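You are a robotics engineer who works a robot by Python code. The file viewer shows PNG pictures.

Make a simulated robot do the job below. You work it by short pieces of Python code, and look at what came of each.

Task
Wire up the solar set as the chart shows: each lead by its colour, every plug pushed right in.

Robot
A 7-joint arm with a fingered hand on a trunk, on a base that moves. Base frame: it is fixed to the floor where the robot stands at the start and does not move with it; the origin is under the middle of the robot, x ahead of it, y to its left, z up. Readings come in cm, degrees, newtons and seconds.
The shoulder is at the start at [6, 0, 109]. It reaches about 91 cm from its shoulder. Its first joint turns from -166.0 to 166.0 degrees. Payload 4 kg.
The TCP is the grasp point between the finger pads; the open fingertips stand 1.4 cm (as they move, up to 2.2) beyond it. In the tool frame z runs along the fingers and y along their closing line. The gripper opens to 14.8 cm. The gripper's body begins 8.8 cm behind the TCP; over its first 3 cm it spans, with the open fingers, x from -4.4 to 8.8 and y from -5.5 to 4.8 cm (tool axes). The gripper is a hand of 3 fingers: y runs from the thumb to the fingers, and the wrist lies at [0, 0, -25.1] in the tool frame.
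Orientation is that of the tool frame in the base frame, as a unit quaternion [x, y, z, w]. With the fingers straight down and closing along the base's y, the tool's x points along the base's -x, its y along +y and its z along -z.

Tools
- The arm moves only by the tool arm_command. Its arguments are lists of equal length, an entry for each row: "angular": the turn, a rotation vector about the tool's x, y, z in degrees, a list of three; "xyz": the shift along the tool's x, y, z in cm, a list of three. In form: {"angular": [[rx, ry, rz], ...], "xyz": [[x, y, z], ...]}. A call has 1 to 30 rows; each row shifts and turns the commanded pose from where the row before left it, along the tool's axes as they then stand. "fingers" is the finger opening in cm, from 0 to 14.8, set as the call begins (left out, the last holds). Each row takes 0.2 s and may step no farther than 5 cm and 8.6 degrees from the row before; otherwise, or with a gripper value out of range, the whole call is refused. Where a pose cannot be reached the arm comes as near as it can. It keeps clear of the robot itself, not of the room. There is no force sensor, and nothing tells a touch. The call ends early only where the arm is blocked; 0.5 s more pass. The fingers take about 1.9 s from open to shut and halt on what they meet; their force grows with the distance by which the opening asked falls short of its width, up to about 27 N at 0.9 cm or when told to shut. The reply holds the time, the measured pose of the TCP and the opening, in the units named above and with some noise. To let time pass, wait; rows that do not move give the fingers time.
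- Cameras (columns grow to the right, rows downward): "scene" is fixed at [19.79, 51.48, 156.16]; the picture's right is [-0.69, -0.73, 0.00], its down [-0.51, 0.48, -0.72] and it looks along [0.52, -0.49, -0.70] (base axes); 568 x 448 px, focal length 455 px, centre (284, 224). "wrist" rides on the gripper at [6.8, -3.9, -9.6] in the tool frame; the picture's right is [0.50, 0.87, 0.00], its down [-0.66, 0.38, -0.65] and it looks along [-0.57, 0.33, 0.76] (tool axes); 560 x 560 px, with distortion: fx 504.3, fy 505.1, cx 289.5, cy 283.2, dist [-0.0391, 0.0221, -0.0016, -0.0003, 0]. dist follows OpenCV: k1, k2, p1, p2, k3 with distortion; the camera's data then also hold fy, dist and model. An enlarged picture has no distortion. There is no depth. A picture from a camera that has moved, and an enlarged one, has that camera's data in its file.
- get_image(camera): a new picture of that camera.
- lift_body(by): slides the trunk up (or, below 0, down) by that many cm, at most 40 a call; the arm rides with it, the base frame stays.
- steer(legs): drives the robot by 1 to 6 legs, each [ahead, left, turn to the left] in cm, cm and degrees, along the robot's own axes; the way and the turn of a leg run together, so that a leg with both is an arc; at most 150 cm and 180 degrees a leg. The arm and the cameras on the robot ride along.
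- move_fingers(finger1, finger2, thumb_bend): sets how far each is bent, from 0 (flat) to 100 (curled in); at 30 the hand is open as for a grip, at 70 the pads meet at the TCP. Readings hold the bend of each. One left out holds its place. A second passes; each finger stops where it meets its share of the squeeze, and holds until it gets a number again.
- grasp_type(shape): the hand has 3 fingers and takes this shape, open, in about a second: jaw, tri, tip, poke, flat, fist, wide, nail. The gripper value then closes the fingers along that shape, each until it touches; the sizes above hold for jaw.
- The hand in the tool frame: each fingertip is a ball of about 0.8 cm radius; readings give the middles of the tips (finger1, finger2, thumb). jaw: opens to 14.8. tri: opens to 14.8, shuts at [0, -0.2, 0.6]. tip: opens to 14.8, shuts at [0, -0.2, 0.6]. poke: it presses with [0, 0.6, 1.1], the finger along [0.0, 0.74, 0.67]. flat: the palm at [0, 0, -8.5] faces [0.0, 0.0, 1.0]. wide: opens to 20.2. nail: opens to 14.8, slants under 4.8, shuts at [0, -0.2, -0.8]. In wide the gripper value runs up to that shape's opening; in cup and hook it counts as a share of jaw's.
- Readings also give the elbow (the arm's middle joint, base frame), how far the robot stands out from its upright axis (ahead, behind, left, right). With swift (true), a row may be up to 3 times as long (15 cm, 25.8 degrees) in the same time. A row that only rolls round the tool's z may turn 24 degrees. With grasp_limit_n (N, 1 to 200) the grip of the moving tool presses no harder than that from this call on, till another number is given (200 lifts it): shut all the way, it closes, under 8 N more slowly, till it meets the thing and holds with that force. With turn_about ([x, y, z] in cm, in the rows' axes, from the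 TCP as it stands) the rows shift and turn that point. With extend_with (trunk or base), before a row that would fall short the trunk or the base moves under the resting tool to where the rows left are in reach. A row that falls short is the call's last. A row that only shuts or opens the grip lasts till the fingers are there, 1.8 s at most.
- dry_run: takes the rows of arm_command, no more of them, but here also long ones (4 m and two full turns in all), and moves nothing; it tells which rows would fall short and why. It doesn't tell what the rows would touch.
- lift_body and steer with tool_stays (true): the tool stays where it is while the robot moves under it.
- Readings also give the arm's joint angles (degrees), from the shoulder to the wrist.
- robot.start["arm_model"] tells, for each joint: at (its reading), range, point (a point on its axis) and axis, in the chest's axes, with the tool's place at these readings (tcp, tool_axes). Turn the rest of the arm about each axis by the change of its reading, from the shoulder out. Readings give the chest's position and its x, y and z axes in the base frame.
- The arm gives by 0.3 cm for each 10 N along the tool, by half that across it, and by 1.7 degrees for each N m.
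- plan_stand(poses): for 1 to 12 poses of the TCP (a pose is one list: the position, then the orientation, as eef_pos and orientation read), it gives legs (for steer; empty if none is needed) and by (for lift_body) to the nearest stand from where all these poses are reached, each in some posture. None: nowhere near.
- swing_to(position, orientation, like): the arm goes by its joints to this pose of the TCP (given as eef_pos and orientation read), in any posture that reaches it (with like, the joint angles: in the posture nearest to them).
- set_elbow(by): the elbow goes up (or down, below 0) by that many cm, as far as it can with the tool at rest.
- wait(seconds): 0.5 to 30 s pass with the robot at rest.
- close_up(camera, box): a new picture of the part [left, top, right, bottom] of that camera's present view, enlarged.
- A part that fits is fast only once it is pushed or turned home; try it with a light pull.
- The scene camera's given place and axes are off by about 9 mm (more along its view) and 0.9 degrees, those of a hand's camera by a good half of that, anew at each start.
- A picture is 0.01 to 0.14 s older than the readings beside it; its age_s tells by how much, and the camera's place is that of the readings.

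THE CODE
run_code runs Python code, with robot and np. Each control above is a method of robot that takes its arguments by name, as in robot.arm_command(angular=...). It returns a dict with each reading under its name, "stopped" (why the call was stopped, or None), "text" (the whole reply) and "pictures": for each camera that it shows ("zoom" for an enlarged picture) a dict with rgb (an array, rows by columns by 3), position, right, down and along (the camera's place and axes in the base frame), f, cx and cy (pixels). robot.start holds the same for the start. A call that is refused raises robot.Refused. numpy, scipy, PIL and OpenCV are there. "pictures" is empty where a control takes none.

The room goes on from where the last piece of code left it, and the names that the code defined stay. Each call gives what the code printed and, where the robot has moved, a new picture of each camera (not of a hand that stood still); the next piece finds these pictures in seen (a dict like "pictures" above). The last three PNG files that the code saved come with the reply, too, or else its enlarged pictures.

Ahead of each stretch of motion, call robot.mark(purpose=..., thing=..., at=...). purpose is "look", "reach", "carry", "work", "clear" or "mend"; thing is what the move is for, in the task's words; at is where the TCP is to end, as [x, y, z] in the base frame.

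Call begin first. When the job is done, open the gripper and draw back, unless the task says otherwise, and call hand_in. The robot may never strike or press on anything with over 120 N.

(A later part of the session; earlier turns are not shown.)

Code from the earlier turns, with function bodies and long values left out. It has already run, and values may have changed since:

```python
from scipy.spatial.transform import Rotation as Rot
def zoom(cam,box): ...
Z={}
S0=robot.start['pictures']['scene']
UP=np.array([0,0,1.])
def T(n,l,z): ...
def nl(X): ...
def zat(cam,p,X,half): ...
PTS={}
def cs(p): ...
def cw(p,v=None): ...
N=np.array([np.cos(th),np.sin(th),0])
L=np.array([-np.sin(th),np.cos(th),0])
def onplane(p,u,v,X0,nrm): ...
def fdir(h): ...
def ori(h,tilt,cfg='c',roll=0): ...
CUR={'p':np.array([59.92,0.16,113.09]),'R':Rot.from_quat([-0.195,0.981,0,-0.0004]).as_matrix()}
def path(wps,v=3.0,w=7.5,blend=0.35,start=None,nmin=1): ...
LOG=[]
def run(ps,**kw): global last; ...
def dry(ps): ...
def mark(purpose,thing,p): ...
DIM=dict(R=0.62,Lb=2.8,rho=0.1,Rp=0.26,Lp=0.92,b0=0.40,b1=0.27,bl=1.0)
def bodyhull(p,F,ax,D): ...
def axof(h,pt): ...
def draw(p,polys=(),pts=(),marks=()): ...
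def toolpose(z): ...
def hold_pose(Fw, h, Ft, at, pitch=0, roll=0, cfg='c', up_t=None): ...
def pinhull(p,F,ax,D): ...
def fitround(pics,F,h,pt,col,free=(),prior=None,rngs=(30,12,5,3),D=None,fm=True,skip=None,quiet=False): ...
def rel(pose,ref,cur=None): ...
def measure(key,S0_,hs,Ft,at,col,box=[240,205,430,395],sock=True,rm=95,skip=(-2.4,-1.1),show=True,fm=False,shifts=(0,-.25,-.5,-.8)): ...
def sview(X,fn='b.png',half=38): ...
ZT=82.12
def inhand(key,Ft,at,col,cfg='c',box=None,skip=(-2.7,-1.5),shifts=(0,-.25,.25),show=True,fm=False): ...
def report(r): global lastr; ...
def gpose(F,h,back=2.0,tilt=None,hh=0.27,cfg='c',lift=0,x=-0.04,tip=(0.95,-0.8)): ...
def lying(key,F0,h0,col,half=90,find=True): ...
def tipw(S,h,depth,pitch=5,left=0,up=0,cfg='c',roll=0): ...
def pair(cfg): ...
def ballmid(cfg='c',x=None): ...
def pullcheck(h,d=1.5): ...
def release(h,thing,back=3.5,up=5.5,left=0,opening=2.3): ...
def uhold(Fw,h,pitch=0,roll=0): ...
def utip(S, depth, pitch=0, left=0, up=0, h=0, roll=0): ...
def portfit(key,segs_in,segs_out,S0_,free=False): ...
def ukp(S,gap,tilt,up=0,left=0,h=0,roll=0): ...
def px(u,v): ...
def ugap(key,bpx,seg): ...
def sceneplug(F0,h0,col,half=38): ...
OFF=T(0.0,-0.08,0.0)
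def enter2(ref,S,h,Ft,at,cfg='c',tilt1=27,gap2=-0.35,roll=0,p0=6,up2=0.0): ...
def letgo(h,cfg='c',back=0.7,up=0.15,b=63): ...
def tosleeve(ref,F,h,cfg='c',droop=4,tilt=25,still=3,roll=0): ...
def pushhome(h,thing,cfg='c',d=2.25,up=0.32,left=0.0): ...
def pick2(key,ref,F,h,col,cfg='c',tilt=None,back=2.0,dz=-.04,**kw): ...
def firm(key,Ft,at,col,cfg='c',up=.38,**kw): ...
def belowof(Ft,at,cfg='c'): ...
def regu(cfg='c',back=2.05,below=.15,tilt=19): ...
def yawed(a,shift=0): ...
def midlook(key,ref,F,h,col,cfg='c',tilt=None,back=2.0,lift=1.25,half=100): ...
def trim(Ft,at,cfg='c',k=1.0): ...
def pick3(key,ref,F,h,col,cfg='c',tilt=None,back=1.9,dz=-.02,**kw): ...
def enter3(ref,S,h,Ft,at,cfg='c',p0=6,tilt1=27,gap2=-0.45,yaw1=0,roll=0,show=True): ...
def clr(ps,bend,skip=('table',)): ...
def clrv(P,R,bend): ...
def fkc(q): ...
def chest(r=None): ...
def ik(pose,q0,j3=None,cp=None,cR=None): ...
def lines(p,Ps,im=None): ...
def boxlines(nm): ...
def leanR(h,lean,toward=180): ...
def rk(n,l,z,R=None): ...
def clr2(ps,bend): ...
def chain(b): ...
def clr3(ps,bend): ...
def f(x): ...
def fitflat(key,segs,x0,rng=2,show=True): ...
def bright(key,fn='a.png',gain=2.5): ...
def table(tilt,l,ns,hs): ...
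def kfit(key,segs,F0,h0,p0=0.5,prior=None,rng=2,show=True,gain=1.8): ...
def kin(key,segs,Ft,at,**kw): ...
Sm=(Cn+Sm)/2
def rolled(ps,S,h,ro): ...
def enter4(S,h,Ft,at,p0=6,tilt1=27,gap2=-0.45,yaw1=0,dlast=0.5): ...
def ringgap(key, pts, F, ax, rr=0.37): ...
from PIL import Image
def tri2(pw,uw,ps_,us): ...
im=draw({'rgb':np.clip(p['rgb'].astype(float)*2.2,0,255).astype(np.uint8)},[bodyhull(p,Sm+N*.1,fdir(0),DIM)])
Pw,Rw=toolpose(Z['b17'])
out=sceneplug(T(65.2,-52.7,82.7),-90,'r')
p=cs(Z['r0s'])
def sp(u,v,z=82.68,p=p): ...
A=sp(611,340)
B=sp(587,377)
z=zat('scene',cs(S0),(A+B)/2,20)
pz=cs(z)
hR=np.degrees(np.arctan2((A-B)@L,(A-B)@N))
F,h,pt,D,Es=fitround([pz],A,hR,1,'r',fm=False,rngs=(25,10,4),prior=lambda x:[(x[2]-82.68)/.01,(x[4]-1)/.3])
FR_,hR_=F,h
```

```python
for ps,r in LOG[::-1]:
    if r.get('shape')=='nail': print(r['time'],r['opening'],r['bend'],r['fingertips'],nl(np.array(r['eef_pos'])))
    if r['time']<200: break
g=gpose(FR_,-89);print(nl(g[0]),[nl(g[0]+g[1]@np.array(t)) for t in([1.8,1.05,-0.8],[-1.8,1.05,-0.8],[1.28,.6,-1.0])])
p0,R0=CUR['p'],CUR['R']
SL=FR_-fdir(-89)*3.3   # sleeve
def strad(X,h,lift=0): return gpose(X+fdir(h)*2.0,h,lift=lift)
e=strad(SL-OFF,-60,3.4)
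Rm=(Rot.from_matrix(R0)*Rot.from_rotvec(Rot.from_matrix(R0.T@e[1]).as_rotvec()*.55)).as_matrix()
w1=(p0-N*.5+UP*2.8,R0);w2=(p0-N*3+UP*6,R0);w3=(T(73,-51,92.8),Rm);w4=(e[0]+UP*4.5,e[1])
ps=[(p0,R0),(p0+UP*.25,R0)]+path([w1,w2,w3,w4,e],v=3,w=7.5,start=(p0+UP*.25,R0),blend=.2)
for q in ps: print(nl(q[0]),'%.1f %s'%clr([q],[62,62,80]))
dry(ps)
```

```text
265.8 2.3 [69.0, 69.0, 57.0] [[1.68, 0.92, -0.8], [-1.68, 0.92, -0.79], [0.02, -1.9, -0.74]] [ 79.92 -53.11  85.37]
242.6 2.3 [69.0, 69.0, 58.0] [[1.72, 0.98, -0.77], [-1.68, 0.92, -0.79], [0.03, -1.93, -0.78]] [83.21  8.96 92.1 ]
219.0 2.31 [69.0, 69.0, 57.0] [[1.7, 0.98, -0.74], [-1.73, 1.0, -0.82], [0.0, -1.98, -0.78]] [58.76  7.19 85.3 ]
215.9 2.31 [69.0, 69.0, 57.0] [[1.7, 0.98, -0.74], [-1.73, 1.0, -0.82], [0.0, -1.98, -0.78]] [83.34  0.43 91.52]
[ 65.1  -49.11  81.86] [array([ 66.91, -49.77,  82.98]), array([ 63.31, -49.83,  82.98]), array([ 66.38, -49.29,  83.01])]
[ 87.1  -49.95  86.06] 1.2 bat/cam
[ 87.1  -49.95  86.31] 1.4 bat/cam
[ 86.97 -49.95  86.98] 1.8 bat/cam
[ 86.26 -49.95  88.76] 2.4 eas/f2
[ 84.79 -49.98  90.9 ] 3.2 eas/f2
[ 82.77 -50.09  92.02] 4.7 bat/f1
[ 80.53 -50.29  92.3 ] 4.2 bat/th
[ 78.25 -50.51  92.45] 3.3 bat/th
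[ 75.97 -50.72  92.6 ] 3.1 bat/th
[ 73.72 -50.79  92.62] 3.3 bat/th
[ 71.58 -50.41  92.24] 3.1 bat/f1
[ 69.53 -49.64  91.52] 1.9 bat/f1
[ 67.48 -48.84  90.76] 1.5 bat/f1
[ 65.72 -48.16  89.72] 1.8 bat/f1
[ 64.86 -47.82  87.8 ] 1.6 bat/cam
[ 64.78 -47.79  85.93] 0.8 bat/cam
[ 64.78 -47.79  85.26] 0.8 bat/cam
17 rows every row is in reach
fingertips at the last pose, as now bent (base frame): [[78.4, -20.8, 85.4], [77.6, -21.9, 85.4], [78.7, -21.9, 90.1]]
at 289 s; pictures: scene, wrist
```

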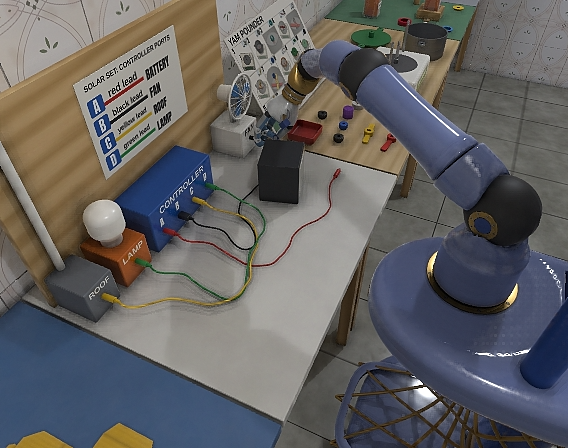

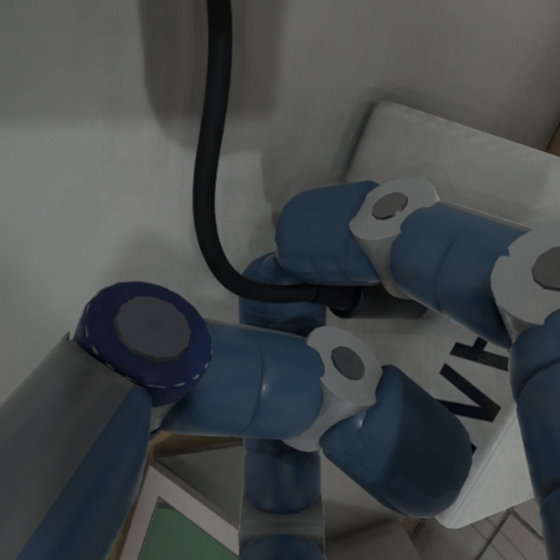

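```python
LB=np.array([1.7,0.95,-0.78]);RB=np.array([-1.7,0.95,-0.78])
def lball(n,l,z,h,tilt=21):
    R=ori(h,tilt);return (T(n,l,z)-R@LB,R)
e=lball(66.2,-48.3,83.05+3.4,-58)
print(nl(e[0]),nl(e[0]+e[1]@RB),clr([e,lball(66.45,-48.25,83.05,-58)],[62,62,100]))
p0,R0=CUR['p'],CUR['R']
Rm=(Rot.from_matrix(R0)*Rot.from_rotvec(Rot.from_matrix(R0.T@e[1]).as_rotvec()*.55)).as_matrix()
w1=(p0-N*.5+UP*2.8,R0);w2=(p0-N*3+UP*6,R0);w3=(T(72.5,-51,93),Rm);w4=(e[0]+UP*5-N*.6,e[1])
ps=[(p0,R0),(p0+UP*.25,R0)]+path([w1,w2,w3,w4,e],v=3,w=7.5,start=(p0+UP*.25,R0),blend=.2)
print(len(ps),clr(ps,[62,62,80]),clr(ps,[62,62,57]))
mark('clear','black plug in FAN',ps[5][0])
r=run(ps[:6],fingers=2.3,grasp_limit_n=12) if False else None
ps_go=ps
```

```text
[ 64.44 -48.69  85.38] [ 63.32 -50.1   86.45] (np.float64(1.4433966613559601), 'bat/cam')
16 (np.float64(1.2146872927037768), 'bat/cam') (np.float64(1.2146872927037768), 'bat/cam')
at 289 s; pictures: none, as the robot has not moved
```

```python
e=lball(66.2,-48.3,83.05+3.4,-58)
p0,R0=CUR['p'],CUR['R']
r=release(0,'black plug in FAN',back=2.5,up=5.5)
Z['fan_s']=sview(Sm-N*2,'b.png',half=25)
p1=CUR['p']
ps=path([(T(72.5,-51,93),Rm),(e[0]+UP*5-N*.6,e[1]),e],v=3.5,w=7.5,blend=.25)
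print(len(ps),clr(ps,[62,62,57]))
assert clr(ps,[62,62,57])[0]>1.0
mark('reach','red lead, free plug',e[0])
r=run(ps)
r=robot.move_fingers(thumb_bend=100);report(r)
ref,F,h=lying('r20',FR_,hR_,'r')
print(nl(ref[0]),nl(ref[0]+ref[1]@LB),nl(ref[0]+ref[1]@RB))
```

```text
t 290.8 stop None tcp [ 84.61 -50.    91.61] err [ 0.01 -0.05  0.05] rot [ 0.27 -0.31  0.01] bend [70.0, 69.0, 57.0] tips [[1.64, 0.91, -0.79], [-1.85, 1.07, -0.8], [0.09, -1.89, -0.78]] q [24.9, 59.0, -32.4, 64.0, 64.8, 70.7, -64.2]
12 (np.float64(1.6974939531313389), 'bat/cam')
t 293.7 stop None tcp [ 64.52 -48.75  85.35] err [ 0.08 -0.06 -0.03] rot [ 0.13 -0.24  0.14] bend [69.0, 69.0, 57.0] tips [[1.74, 0.99, -0.85], [-1.71, 1.02, -0.84], [0.08, -2.07, -0.79]] q [-4.9, 41.7, -48.6, 122.9, 74.3, 20.9, -40.6]
t 294.9 stop None tcp [ 64.51 -48.77  85.37] err [ 0.07 -0.08 -0.01] rot [ 0.13 -0.24  0.14] bend [69.0, 69.0, 90.0] tips [[1.74, 0.99, -0.85], [-1.71, 1.02, -0.84], [-0.1, 0.8, -2.06]] q [-4.9, 41.7, -48.6, 122.9, 74.3, 21.0, -40.6]
F [ 65.02 -50.97  82.37] h,pitch [-67.61  43.72] {} n [55] med 0.9 sd [0.01 0.03 0.04 0.02 0.5 ]
[ 64.28 -48.67  85.44] [ 66.03 -48.28  86.52] [ 63.16 -50.09  86.5 ]
at 295 s; pictures: scene, wrist, b.png, a.png
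```

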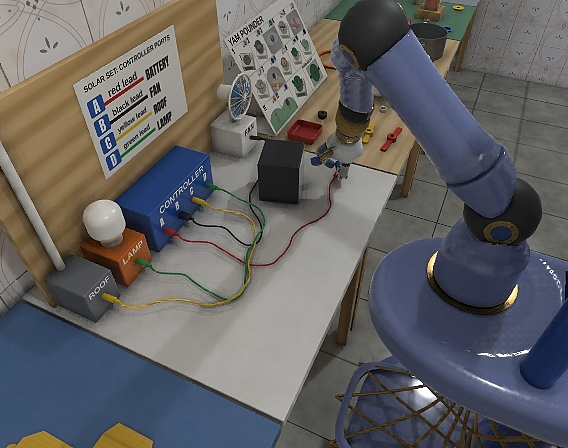

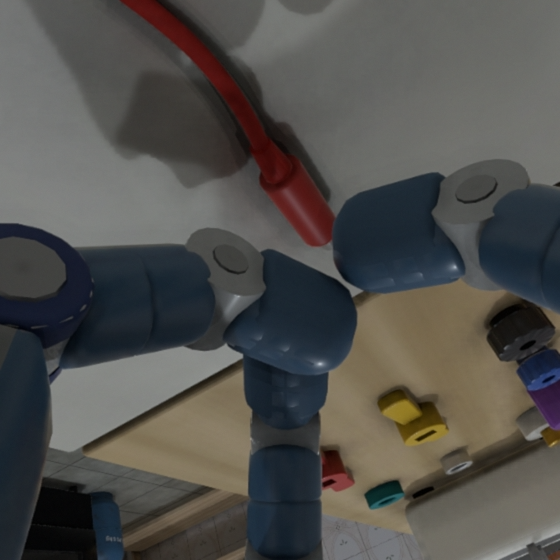

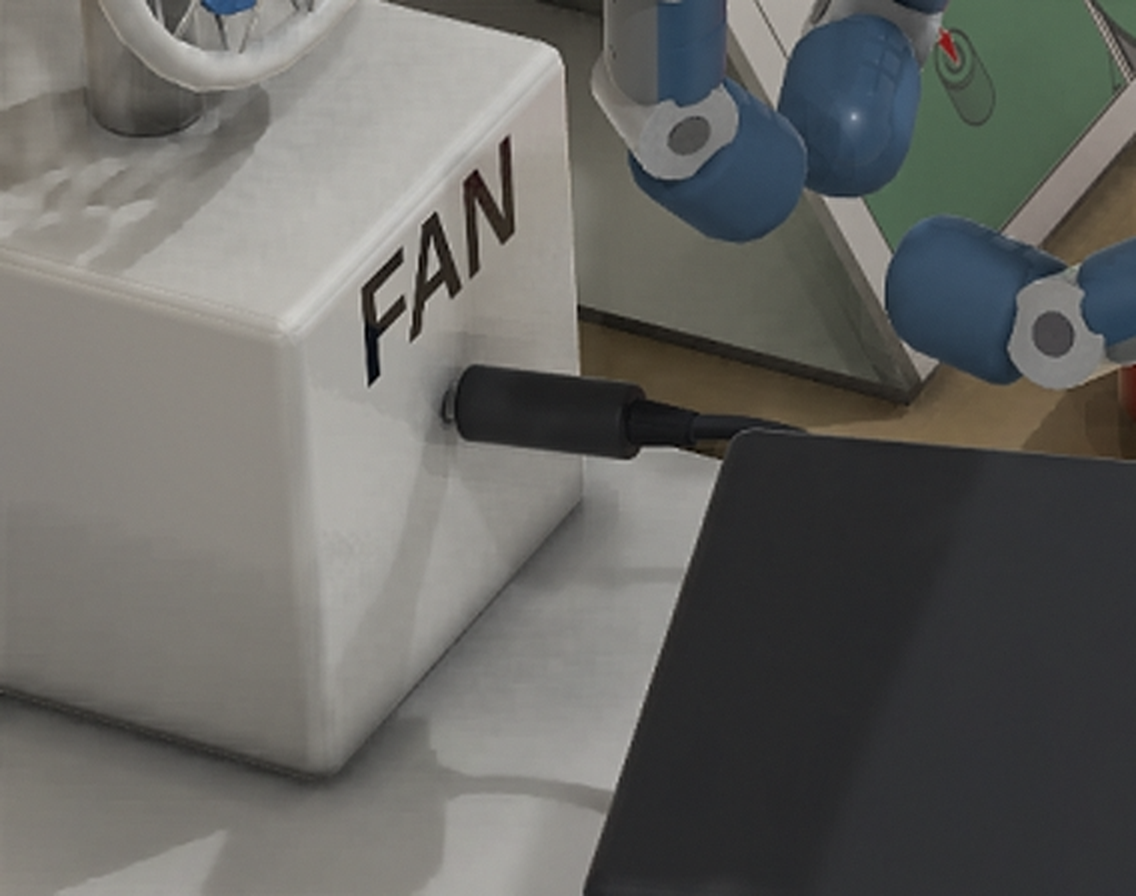

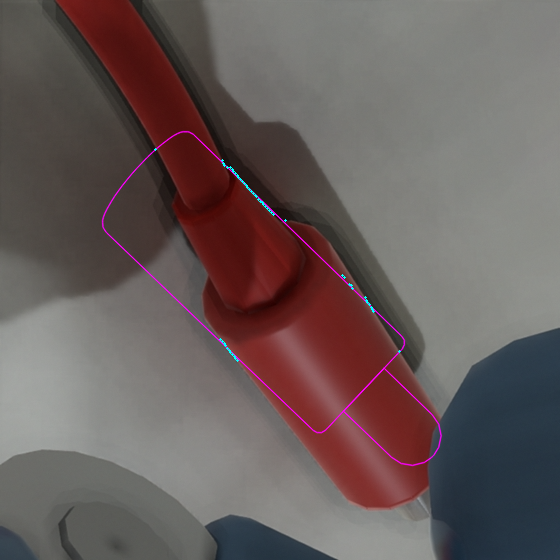

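```python
Z['fan_s2']=sview(Sm-N*2,'b.png',half=25)
ref,F,h=lying('r20',FR_,hR_,'r',find=False,half=100)
print(nl(ref[0]),nl(ref[0]+ref[1]@LB),nl(ref[0]+ref[1]@RB))
```

```text
F [ 64.91 -51.72  82.67] h,pitch [-89.18   1.21] {} n [246] med 0.18 sd [0.   0.01 0.   0.03 0.12]
[ 64.28 -48.67  85.44] [ 66.03 -48.28  86.52] [ 63.16 -50.09  86.5 ]
at 295 s; pictures: b.png, a.png
```

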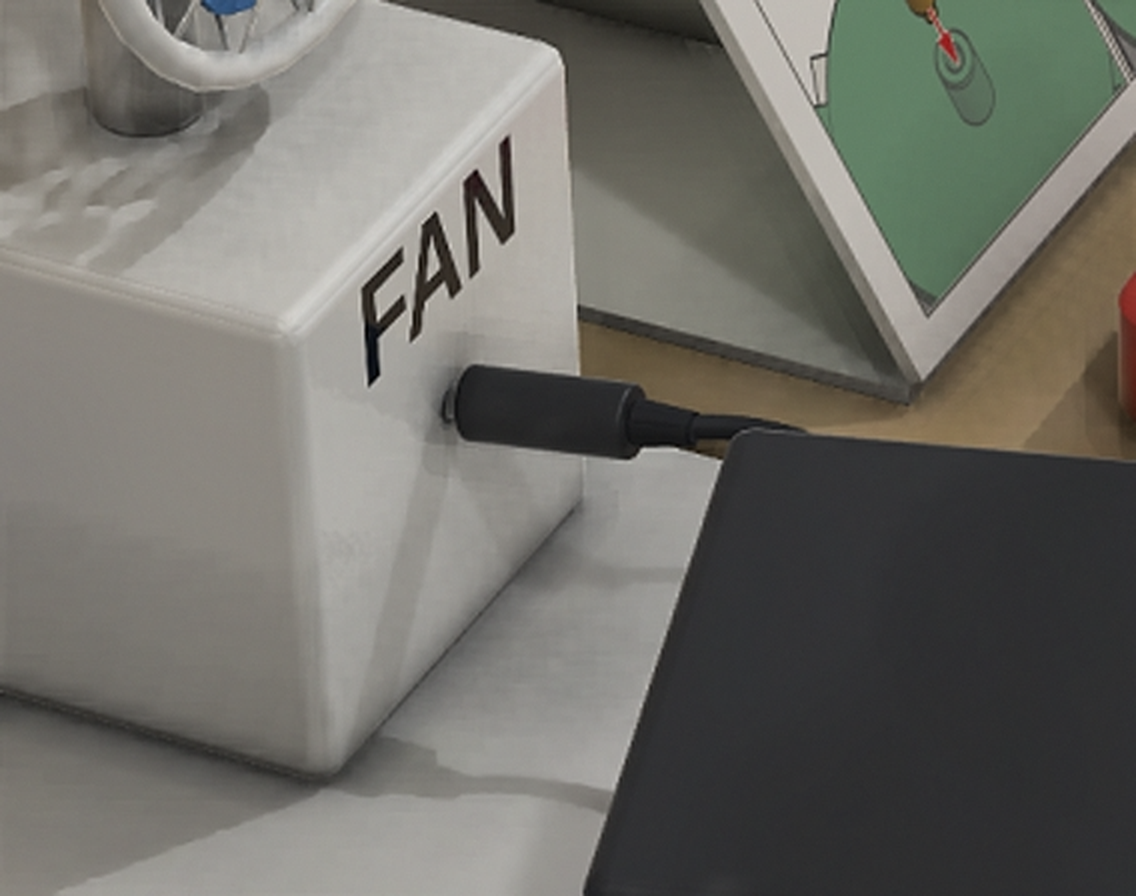

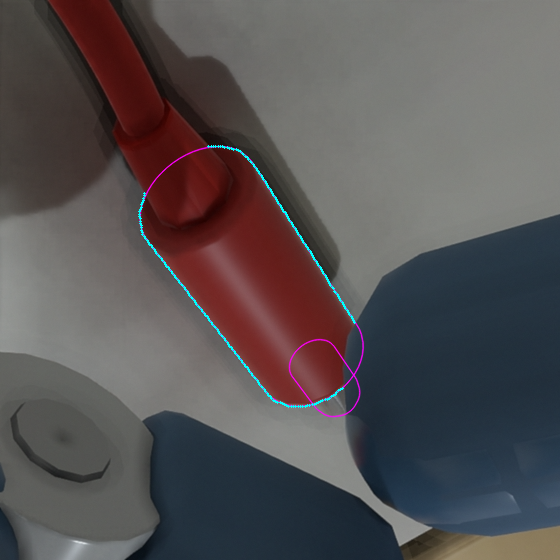

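```python
Fr,hr=F,h
n0=nl(Fr)[0]+1.36
wps=[lball(n0,-48.25,83.9,-58),lball(n0,-48.25,83.05,-58)]
ps=path([rel(w,ref) for w in wps],v=1.2,w=5)
sw=[lball(n0-.5,-48.25,83.05,-58),lball(n0-2.8,-48.25,83.05,-68),lball(n0-5.5,-48.2,83.05,-82)]
ps2=path([rel(w,ref) for w in sw],v=1.0,w=5,start=ps[-1])
allp=ps+ps2
print(len(allp),clr(allp,[66,66,100]));dry(allp)
```

```text
12 (np.float64(1.4084444244507885), 'bat/cam')
12 rows every row is in reach
fingertips at the last pose, as now bent (base frame): [[74.4, -23.0, 83.1], [71.4, -24.7, 83.1], [72.6, -23.3, 84.1]]
at 295 s; pictures: scene, wrist
```

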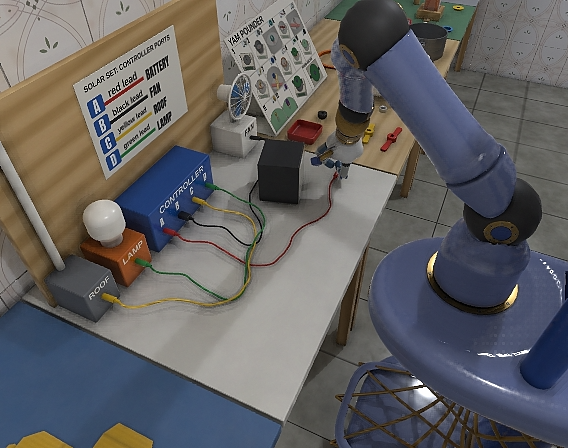

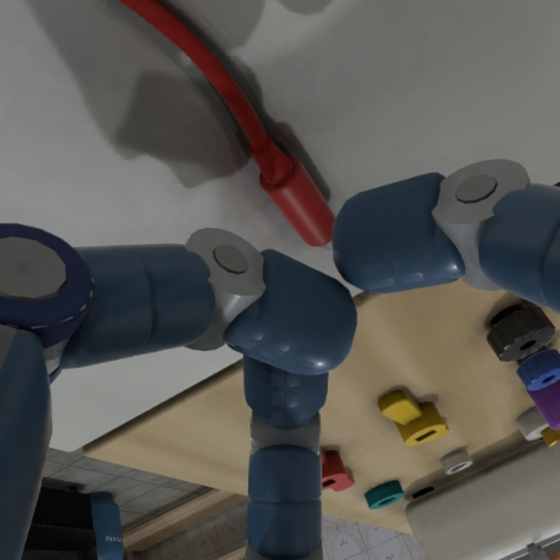

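```python
zz=83.13
wps=[lball(n0,-48.25,83.9,-58),lball(n0,-48.25,zz,-58)]
ps=path([rel(w,ref) for w in wps],v=1.1,w=5)
sw=[lball(n0-.5,-48.25,zz,-58),lball(n0-2.8,-48.25,zz,-68),lball(n0-5.5,-48.2,zz,-82)]
ps2=path([rel(w,ref) for w in sw],v=1.0,w=5,start=ps[-1])
allp=ps+ps2
mark('work','red lead, free plug (slide clear of the battery)',allp[-1][0])
r=run(allp)
Z['r21s']=sview(T(61,-49.5,83),'b.png',half=38)
```

```text
t 298.0 stop None tcp [ 59.39 -48.07  82.03] err [ 0.25 -0.23 -0.01] rot [ 0.12 -0.4   0.18] bend [69.0, 69.0, 100.0] tips [[1.74, 0.99, -0.85], [-1.71, 1.02, -0.84], [-0.01, 2.67, -4.16]] q [-9.3, 47.7, -50.7, 127.8, 75.8, 18.0, -16.2]
at 298 s; pictures: scene, wrist, b.png
```

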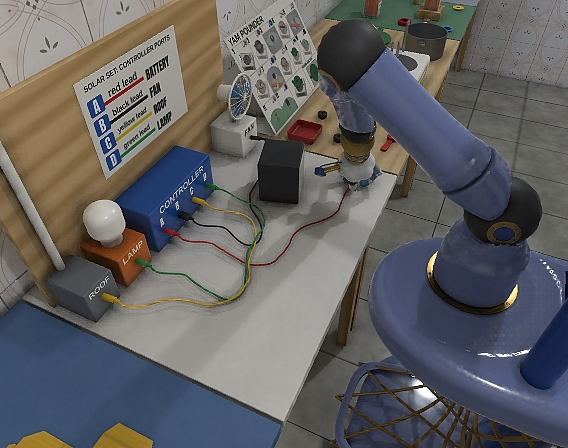

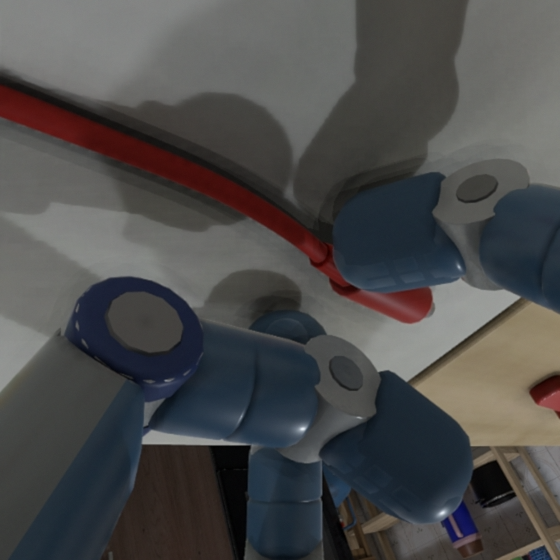

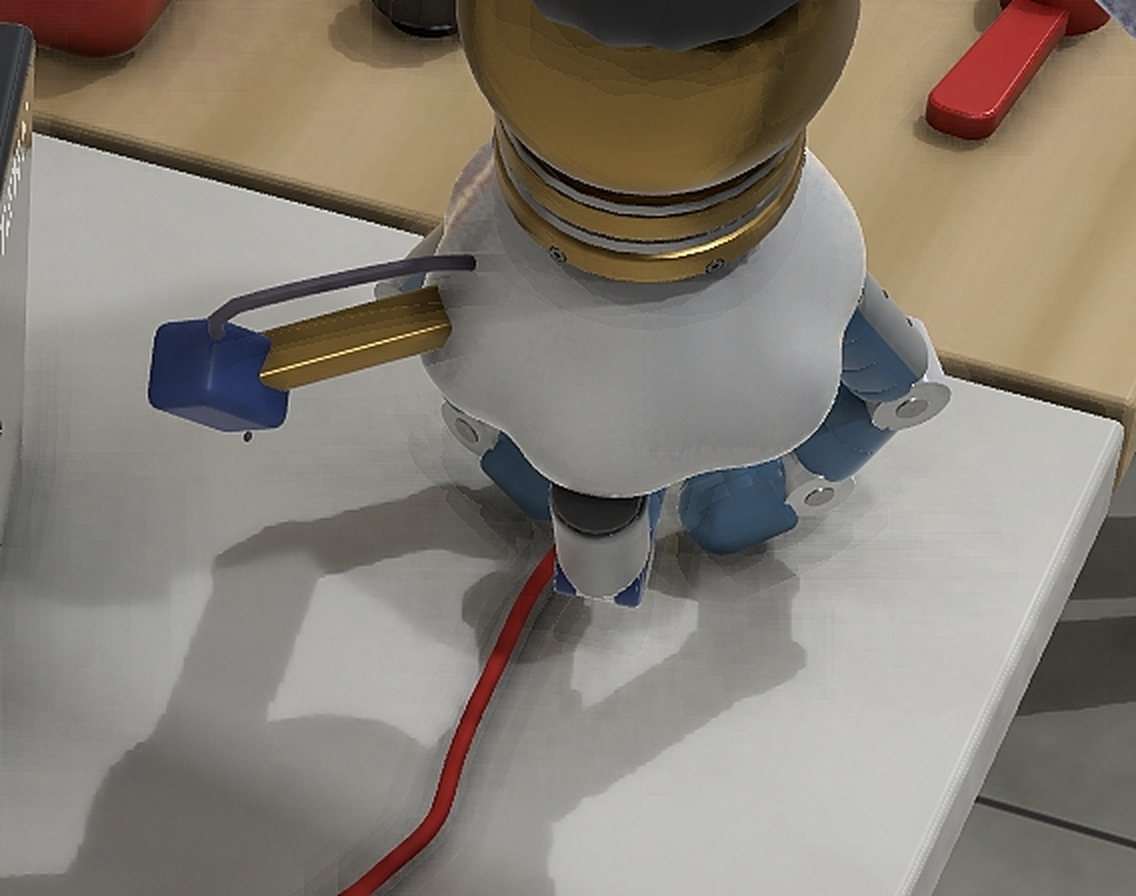

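```python
Z['r21']=zoom('wrist',[280,190,470,380]);p=cw(Z['r21']);ref=toolpose(Z['r21'])
z0=cw(seen['wrist'])
A=onplane(z0,422,300,T(0,0,82.68),UP);B=onplane(z0,322,253,T(0,0,82.68),UP);hh=np.degrees(np.arctan2((A-B)@L,(A-B)@N));print(nl(A),nl(B),hh)
F,h,pt,D,Es=fitround([p],A,hh,1,'r',rngs=(25,12,6,3),prior=lambda x:[(x[2]-82.68)/.05,(x[4]-1)/.5])
Image.fromarray(draw(p,[bodyhull(p,F,axof(h,pt),DIM),pinhull(p,F,axof(h,pt),DIM)],Es)).resize((1120,1120),Image.LANCZOS).save('a.png')
print(nl(ref[0]),nl(ref[0]+ref[1]@LB),nl(ref[0]+ref[1]@RB),nl(CUR['p']))
```

```text
[ 59.62 -51.85  82.68] [ 59.91 -47.75  82.68] -94.03779984255192
F [ 59.49 -51.54  82.72] h,pitch [-96.15  -0.87] {} n [143] med 0.11 sd [0.   0.04 0.02 0.19 0.27]
[ 59.11 -47.71  82.09] [ 60.88 -48.08  83.16] [ 57.51 -48.55  83.17] [ 59.14 -47.84  82.04]
at 298 s; pictures: a.png
```

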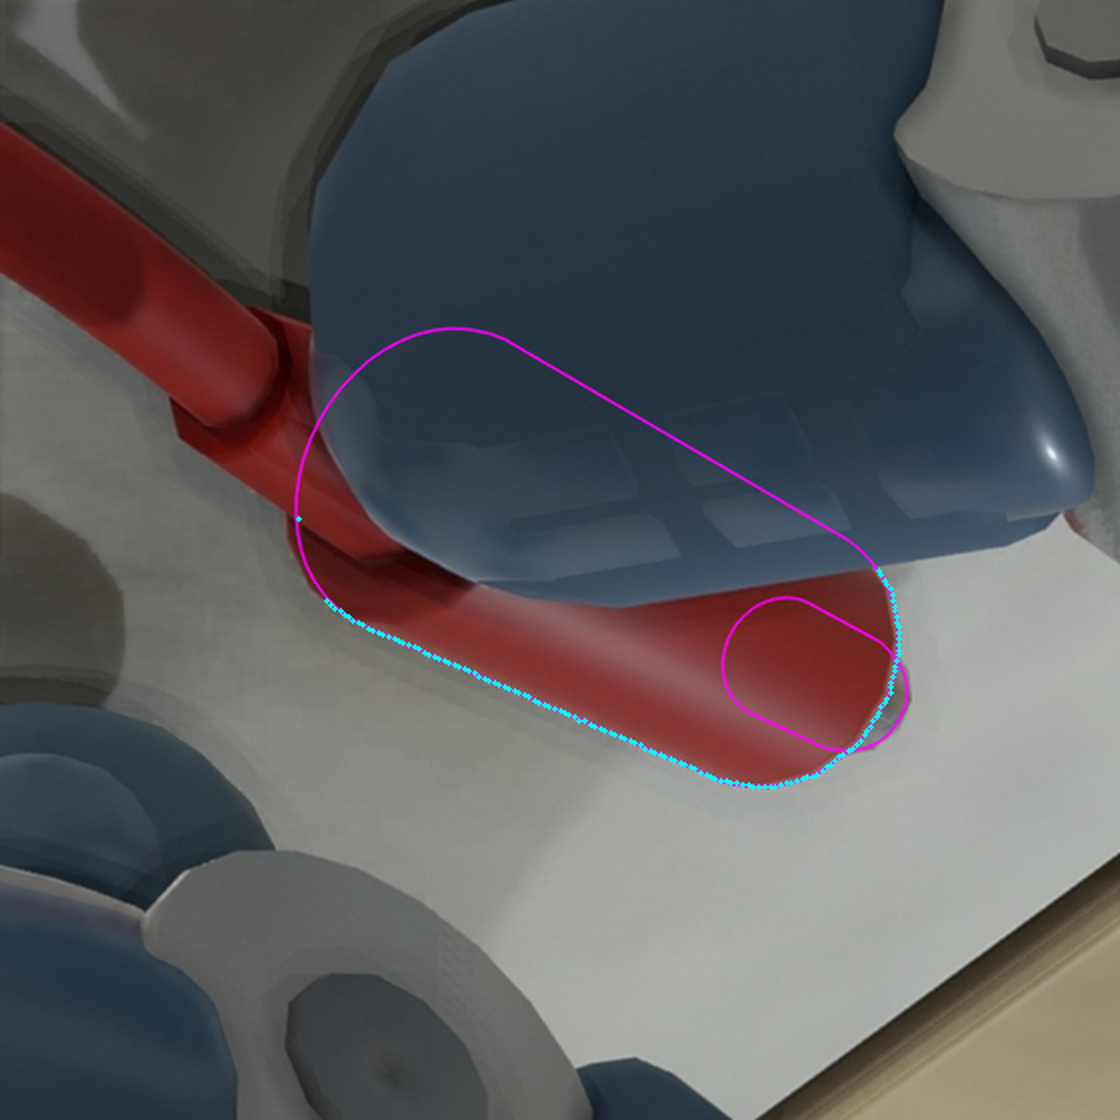

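```python
Fr,hr=F.copy(),h;Fr[2]=82.68
g1=gpose(Fr+N*.1-fdir(hr)*.9,(hr-82)/2,lift=.45);g2=gpose(Fr+N*.1,hr+2,lift=.7,back=1.9)
ps=path([rel(g1,ref),rel(g2,ref)],v=.9,w=6)
print(len(ps),clr(ps+[gpose(Fr,hr)],[66,66,100]))
assert clr(ps,[66,66,100])[0]>1
mark('reach','red lead, free plug',ps[-1][0])
r=run(ps)
Z['r22']=zoom('wrist',[230,170,420,360]);p=cw(Z['r22']);ref=toolpose(Z['r22'])
F,h,pt,D,Es=fitround([p],Fr,hr,1,'r',rngs=(35,20,10,5,3),prior=lambda x:[(x[2]-82.68)/.05,(x[4]-1)/.5])
Image.fromarray(draw(p,[bodyhull(p,F,axof(h,pt),DIM),pinhull(p,F,axof(h,pt),DIM)],Es)).resize((1120,1120),Image.LANCZOS).save('a.png')
print(nl(ref[0]),nl(ref[0]+ref[1]@LB),nl(ref[0]+ref[1]@RB),nl(CUR['p']))
```

```text
4 (np.float64(1.584701213305605), 'bat/cam')
t 299.2 stop None tcp [ 59.81 -49.25  82.63] err [-0.04 -0.08  0.12] rot [0.39 0.03 0.09] bend [69.0, 69.0, 100.0] tips [[1.74, 0.99, -0.85], [-1.71, 1.02, -0.84], [0.0, 2.69, -4.13]] q [-14.3, 56.1, -59.4, 121.9, 66.9, 28.6, 7.6]
F [ 59.45 -51.6   82.71] h,pitch [-98.18   0.89] {} n [197] med 0.11 sd [0.   0.   0.   0.07 0.09]
[ 59.83 -49.01  82.53] [ 61.48 -49.74  83.59] [ 58.09 -49.49  83.6 ] [ 59.85 -49.17  82.51]
at 299 s; pictures: scene, wrist, a.png
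```

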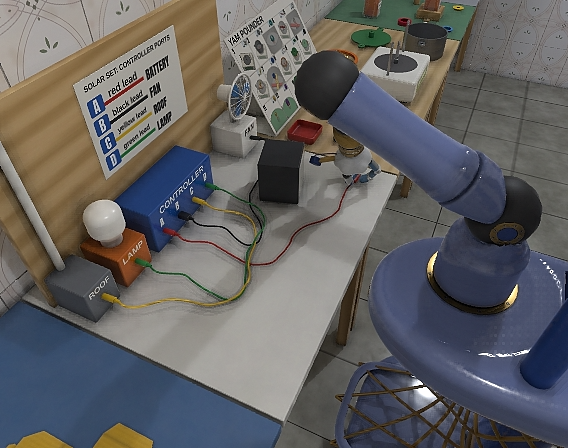

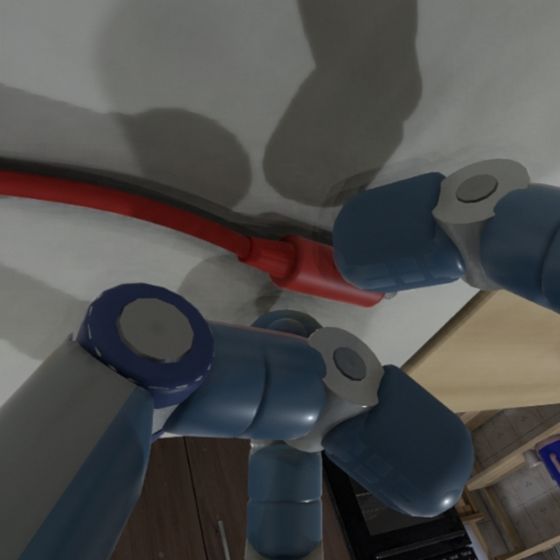

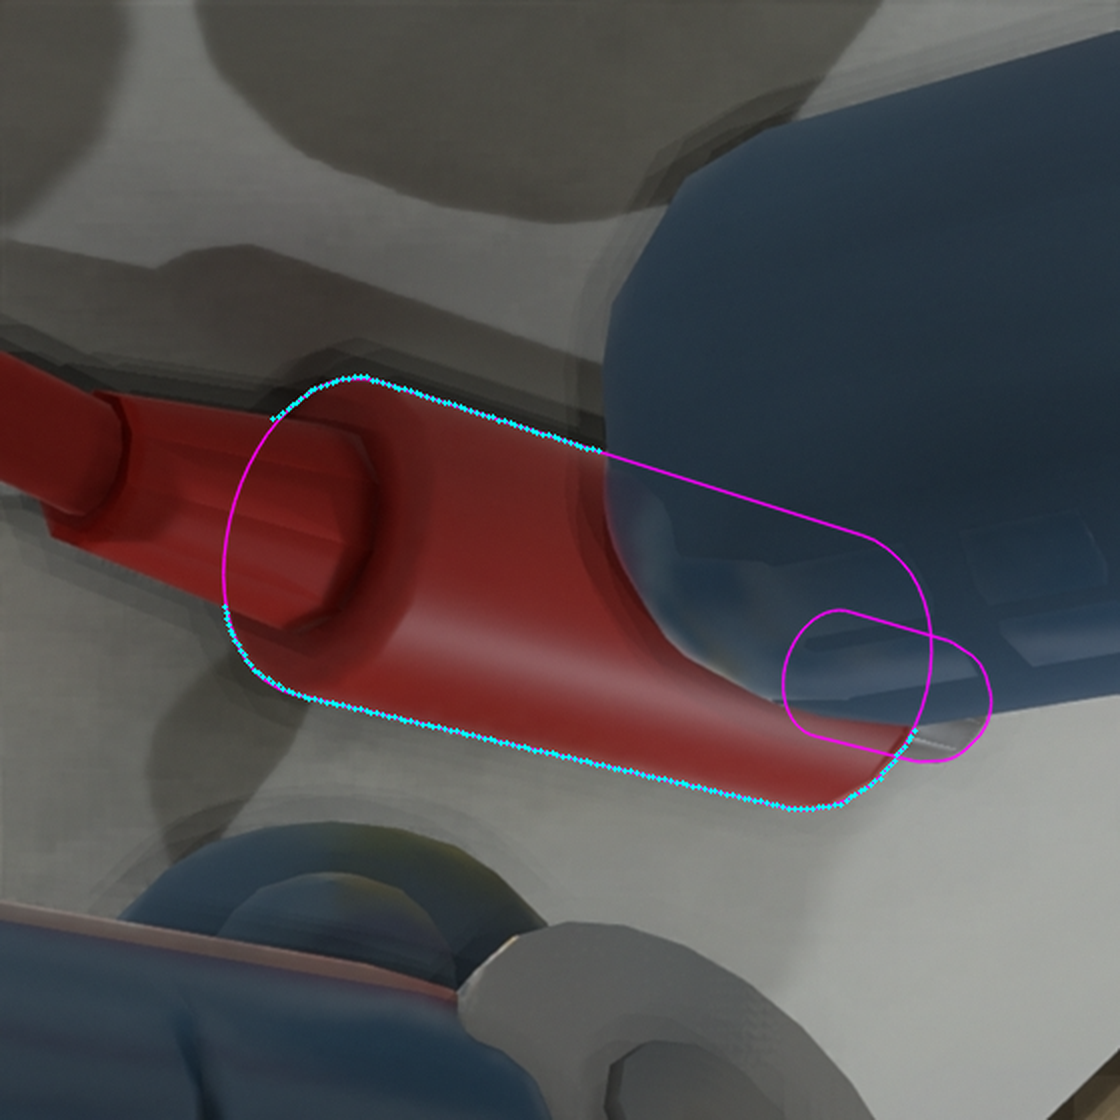

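```python
Fr,hr=F.copy(),h
g=gpose(Fr-UP*.01,hr+.7,back=1.9);Ft=g[1].T@(Fr-g[0]);at=g[1].T@fdir(hr)
gc=rel(g,ref);print(nl(gc[0]),clr([gc],[66,66,100]))
mark('reach','red lead, free plug',gc[0])
r=run(path([gc],v=.45,w=3),grasp_limit_n=8)
r=robot.move_fingers(**pair('c'));report(r)
ref,Ft,at=inhand('r23',Ft-at*.05,at,'r',box=[215,185,435,405])
```

```text
[ 59.83 -49.29  81.86] (np.float64(1.527970272438111), 'bat/cam')
t 300.1 stop None tcp [ 59.79 -49.43  81.92] err [-0.03 -0.13  0.06] rot [ 0.22 -0.16  0.33] bend [69.0, 69.0, 100.0] tips [[1.74, 0.99, -0.85], [-1.71, 1.02, -0.84], [0.0, 2.69, -4.13]] q [-14.6, 58.1, -59.7, 121.1, 67.1, 29.3, 11.7]
t 301.3 stop None tcp [ 59.78 -49.42  81.92] err [-0.04 -0.13  0.06] rot [ 0.22 -0.16  0.33] bend [72.0, 72.0, 100.0] tips [[1.27, 0.69, -1.02], [-1.31, 0.65, -1.03], [0.05, 2.69, -4.35]] q [-14.6, 58.1, -59.7, 121.1, 67.1, 29.3, 11.7]
inliers 117 of 120 F [ 59.33 -51.64  82.64] h -97.8 pitch 1.7 in hand [-0.15  2.55  0.2 ] [-0.01  0.94  0.33] tilt 19.4 below 0.53 back 2.18
at 301 s; pictures: scene, wrist, a.png
```

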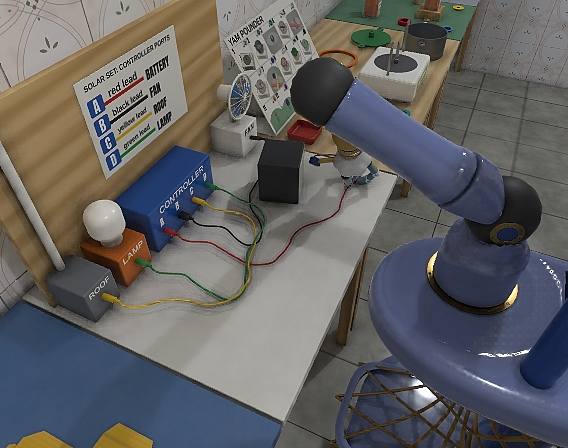

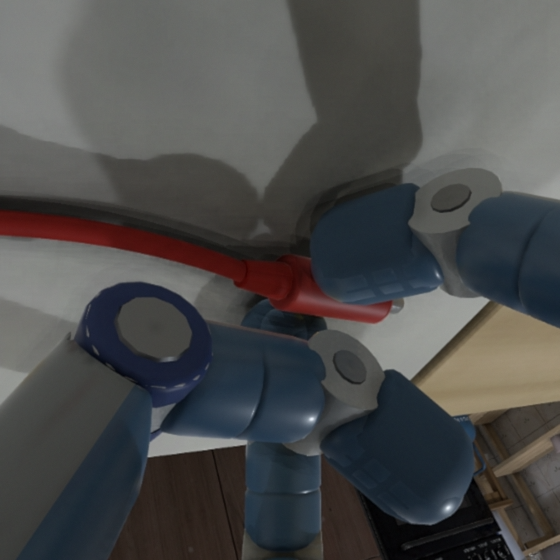

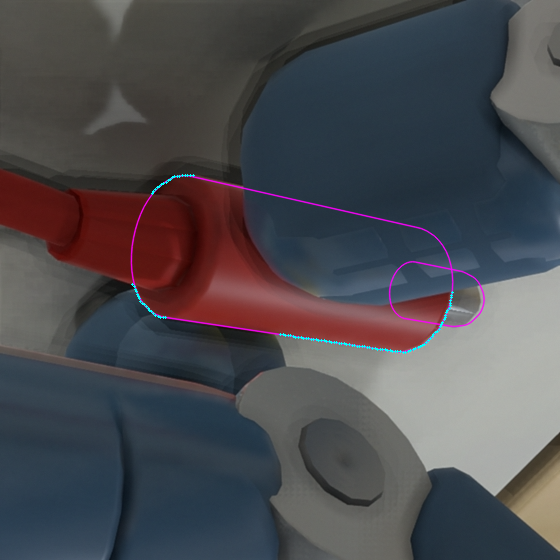

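```python
ref,Ft,at=firm('r24',Ft,at,'r',up=0.05,box=[215,185,435,405])
```

```text
t 302.2 stop None tcp [ 59.89 -49.4   82.01] err [ 0.06 -0.11  0.1 ] rot [ 0.22 -0.16  0.33] bend [72.0, 72.0, 100.0] tips [[1.27, 0.69, -1.02], [-1.36, 0.7, -0.98], [-0.03, 2.75, -3.95]] q [-14.7, 58.0, -59.8, 121.1, 67.0, 29.4, 11.8]
t 303.2 stop None tcp [ 59.87 -49.37  82.21] err [ 0.04 -0.08  0.3 ] rot [ 0.19 -0.27  0.36] bend [72.0, 72.0, 100.0] tips [[1.19, 0.5, -0.55], [-1.21, 0.36, -0.56], [-0.03, 2.75, -3.95]] q [-14.9, 57.9, -60.2, 121.1, 66.7, 29.6, 12.0]
inliers 116 of 122 F [ 59.38 -51.58  82.63] h -98.3 pitch 1.6 in hand [-0.15  2.4   0.48] [-0.02  0.94  0.34] tilt 19.6 below 0.31 back 2.20
at 303 s; pictures: scene, wrist, a.png
```

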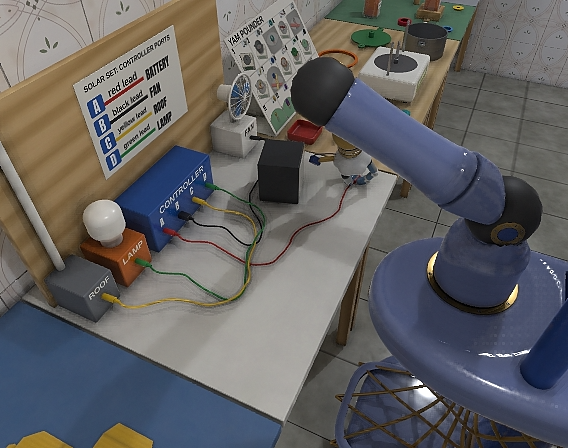

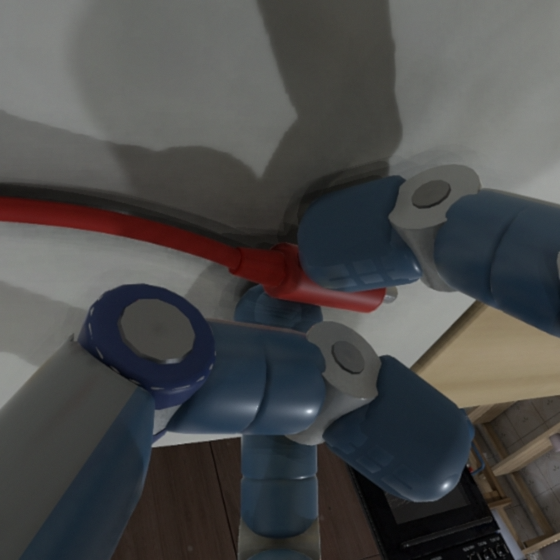

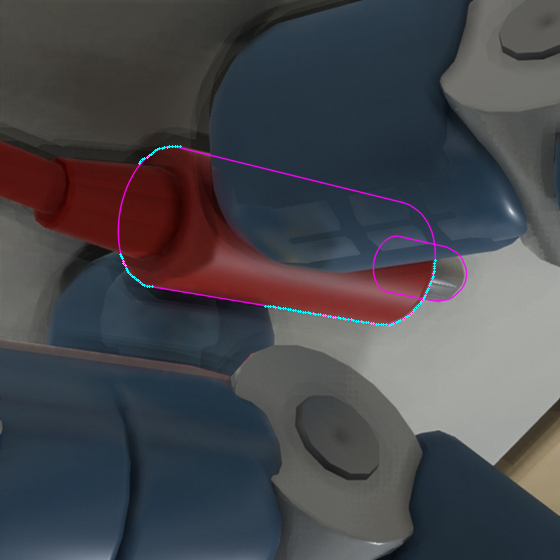

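```python
HB=16.2;SB=PTS['bat']
p0,R0=CUR['p'],CUR['R'];mark('carry','red plug to BATTERY',SB-fdir(HB)*4)
r=run([(p0+UP*k,R0) for k in(.5,1.2,2.0,2.5)])
ref,Ft,at=inhand('r25',Ft,at,'r',box=[215,185,435,405])
w1=hold_pose(T(63.5,-47.5,86.6),-50,Ft,at,pitch=2);w2=hold_pose(T(66.3,-42.5,86.7),0,Ft,at,pitch=3);w3=tipw(SB,HB,-2.2,4);w4=tipw(SB,HB,-0.9,4)
ps=path([w1,w2,w3,w4],v=2.2,w=7.5,blend=.2)
for q in ps: print(nl(q[0]),nl(q[0]+q[1]@Ft),'%.1f %s'%clr([q],[70,70,100]))
dry(ps)
```

```text
t 304.4 stop None tcp [ 59.85 -49.3   84.43] err [ 0.03 -0.01  0.02] rot [ 0.23 -0.13 -0.13] bend [72.0, 72.0, 100.0] tips [[1.06, 0.46, -0.46], [-1.2, 0.38, -0.56], [0.0, 2.81, -4.1]] q [-17.1, 56.5, -63.9, 121.3, 62.9, 32.4, 14.8]
inliers 120 of 126 F [ 59.39 -51.47  85.11] h -97.6 pitch 6.1 in hand [-0.15  2.41  0.4 ] [0.   0.97 0.26] tilt 15.1 below 0.36 back 2.15
[ 59.91 -49.15  84.48] [ 59.52 -51.51  84.98] 1.5 bat/cam
[ 60.17 -48.72  84.69] [ 60.   -51.11  85.17] 1.6 bat/cam
[ 60.52 -48.14  84.98] [ 60.65 -50.54  85.43] 1.8 bat/cam
[ 60.86 -47.56  85.27] [ 61.31 -49.93  85.7 ] 2.2 bat/cam
[ 61.21 -46.98  85.56] [ 61.96 -49.27  85.96] 2.7 bat/cam
[ 61.56 -46.4   85.84] [ 62.59 -48.58  86.22] 3.2 bat/cam
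[ 61.9  -45.83  86.11] [ 63.21 -47.86  86.46] 4.0 bat/cam
[ 62.21 -45.3   86.26] [ 63.76 -47.16  86.59] 4.6 bat/f1
[ 62.48 -44.82  86.28] [ 64.26 -46.46  86.62] 4.4 bat/f1
[ 62.75 -44.35  86.29] [ 64.73 -45.74  86.64] 4.3 bat/f1
[ 63.02 -43.87  86.3 ] [ 65.16 -45.    86.65] 4.2 bat/f1
[ 63.29 -43.4   86.31] [ 65.55 -44.24  86.67] 4.2 bat/f1
[ 63.56 -42.92  86.32] [ 65.91 -43.47  86.68] 4.2 bat/f1
[ 63.91 -42.46  86.32] [ 66.31 -42.7   86.69] 4.2 bat/f1
[ 64.51 -42.03  86.3 ] [ 66.92 -41.95  86.69] 4.0 bat/f1
[ 65.43 -41.6   86.27] [ 67.81 -41.24  86.67] 3.4 bat/f1
[ 66.39 -41.24  86.25] [ 68.75 -40.74  86.67] 2.4 bat/th
[ 66.88 -41.09  86.25] [ 69.24 -40.57  86.67] 1.9 bat/th
18 rows every row is in reach
fingertips at the last pose, as now bent (base frame): [[77.0, -13.1, 86.9], [78.3, -15.0, 86.9], [78.4, -13.4, 91.0]]
at 304 s; pictures: scene, wrist, a.png
```

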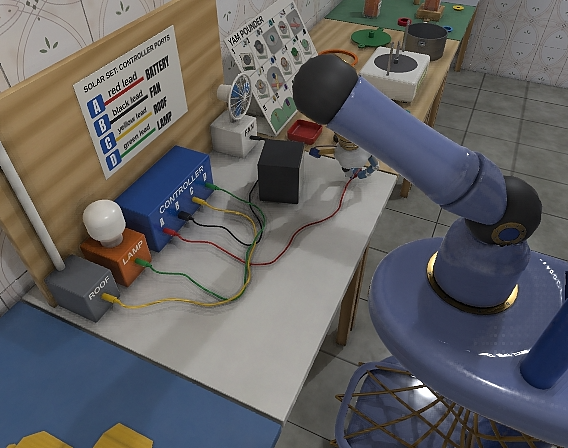

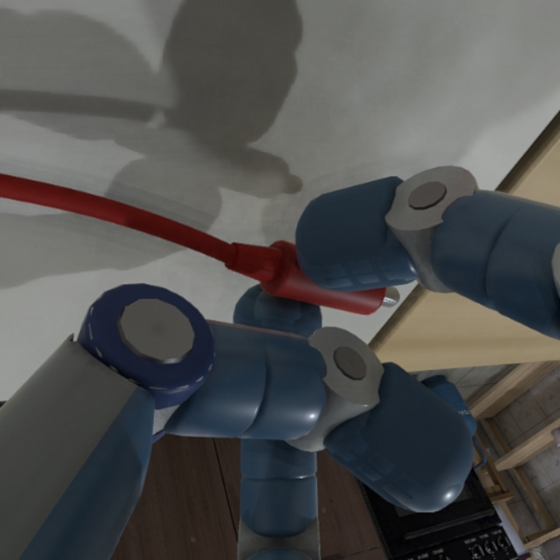

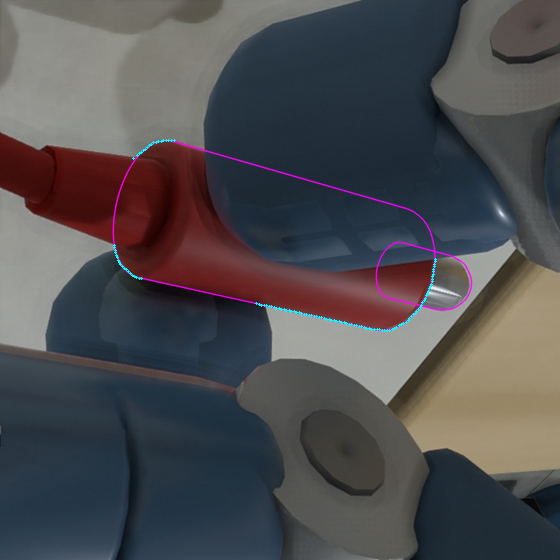

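```python
w4=tipw(SB,HB,-1.0,4)
ps=path([w1,w2,w3,w4],v=2.2,w=7.5,blend=.2)
mark('carry','red plug to BATTERY',w4[0])
r=run(ps)
Smf=Sm.copy()
ref,Ft,at,Smb=measure('r26',SB,HB,Ft,at,'r',box=[230,185,430,390],skip=(-2.7,-1.5),shifts=(0,-.2,.2))
Z['r26s']=sview(SB-fdir(HB)*3,'b.png',half=38)
```

```text
t 308.2 stop None tcp [ 66.83 -41.28  86.28] err [ 0.05 -0.17  0.03] rot [0.23 0.18 0.2 ] bend [72.0, 72.0, 100.0] tips [[1.06, 0.46, -0.46], [-1.17, 0.43, -0.63], [-0.09, 2.75, -4.09]] q [17.1, 32.2, -25.6, 121.0, 61.7, 32.8, -106.7]
inliers 110 of 123 F [ 69.16 -40.63  86.91] h 12.6 pitch 7.4
in tool [-0.23  2.42  0.2 ] [-0.06  0.98  0.2 ]
ring 0.3244 0.0029 socket [ 70.99 -40.19  86.73]
tip depth -0.99 left 0.04 up 0.26 | front gap 1.88
at 308 s; pictures: scene, wrist, a.png, b.png
```

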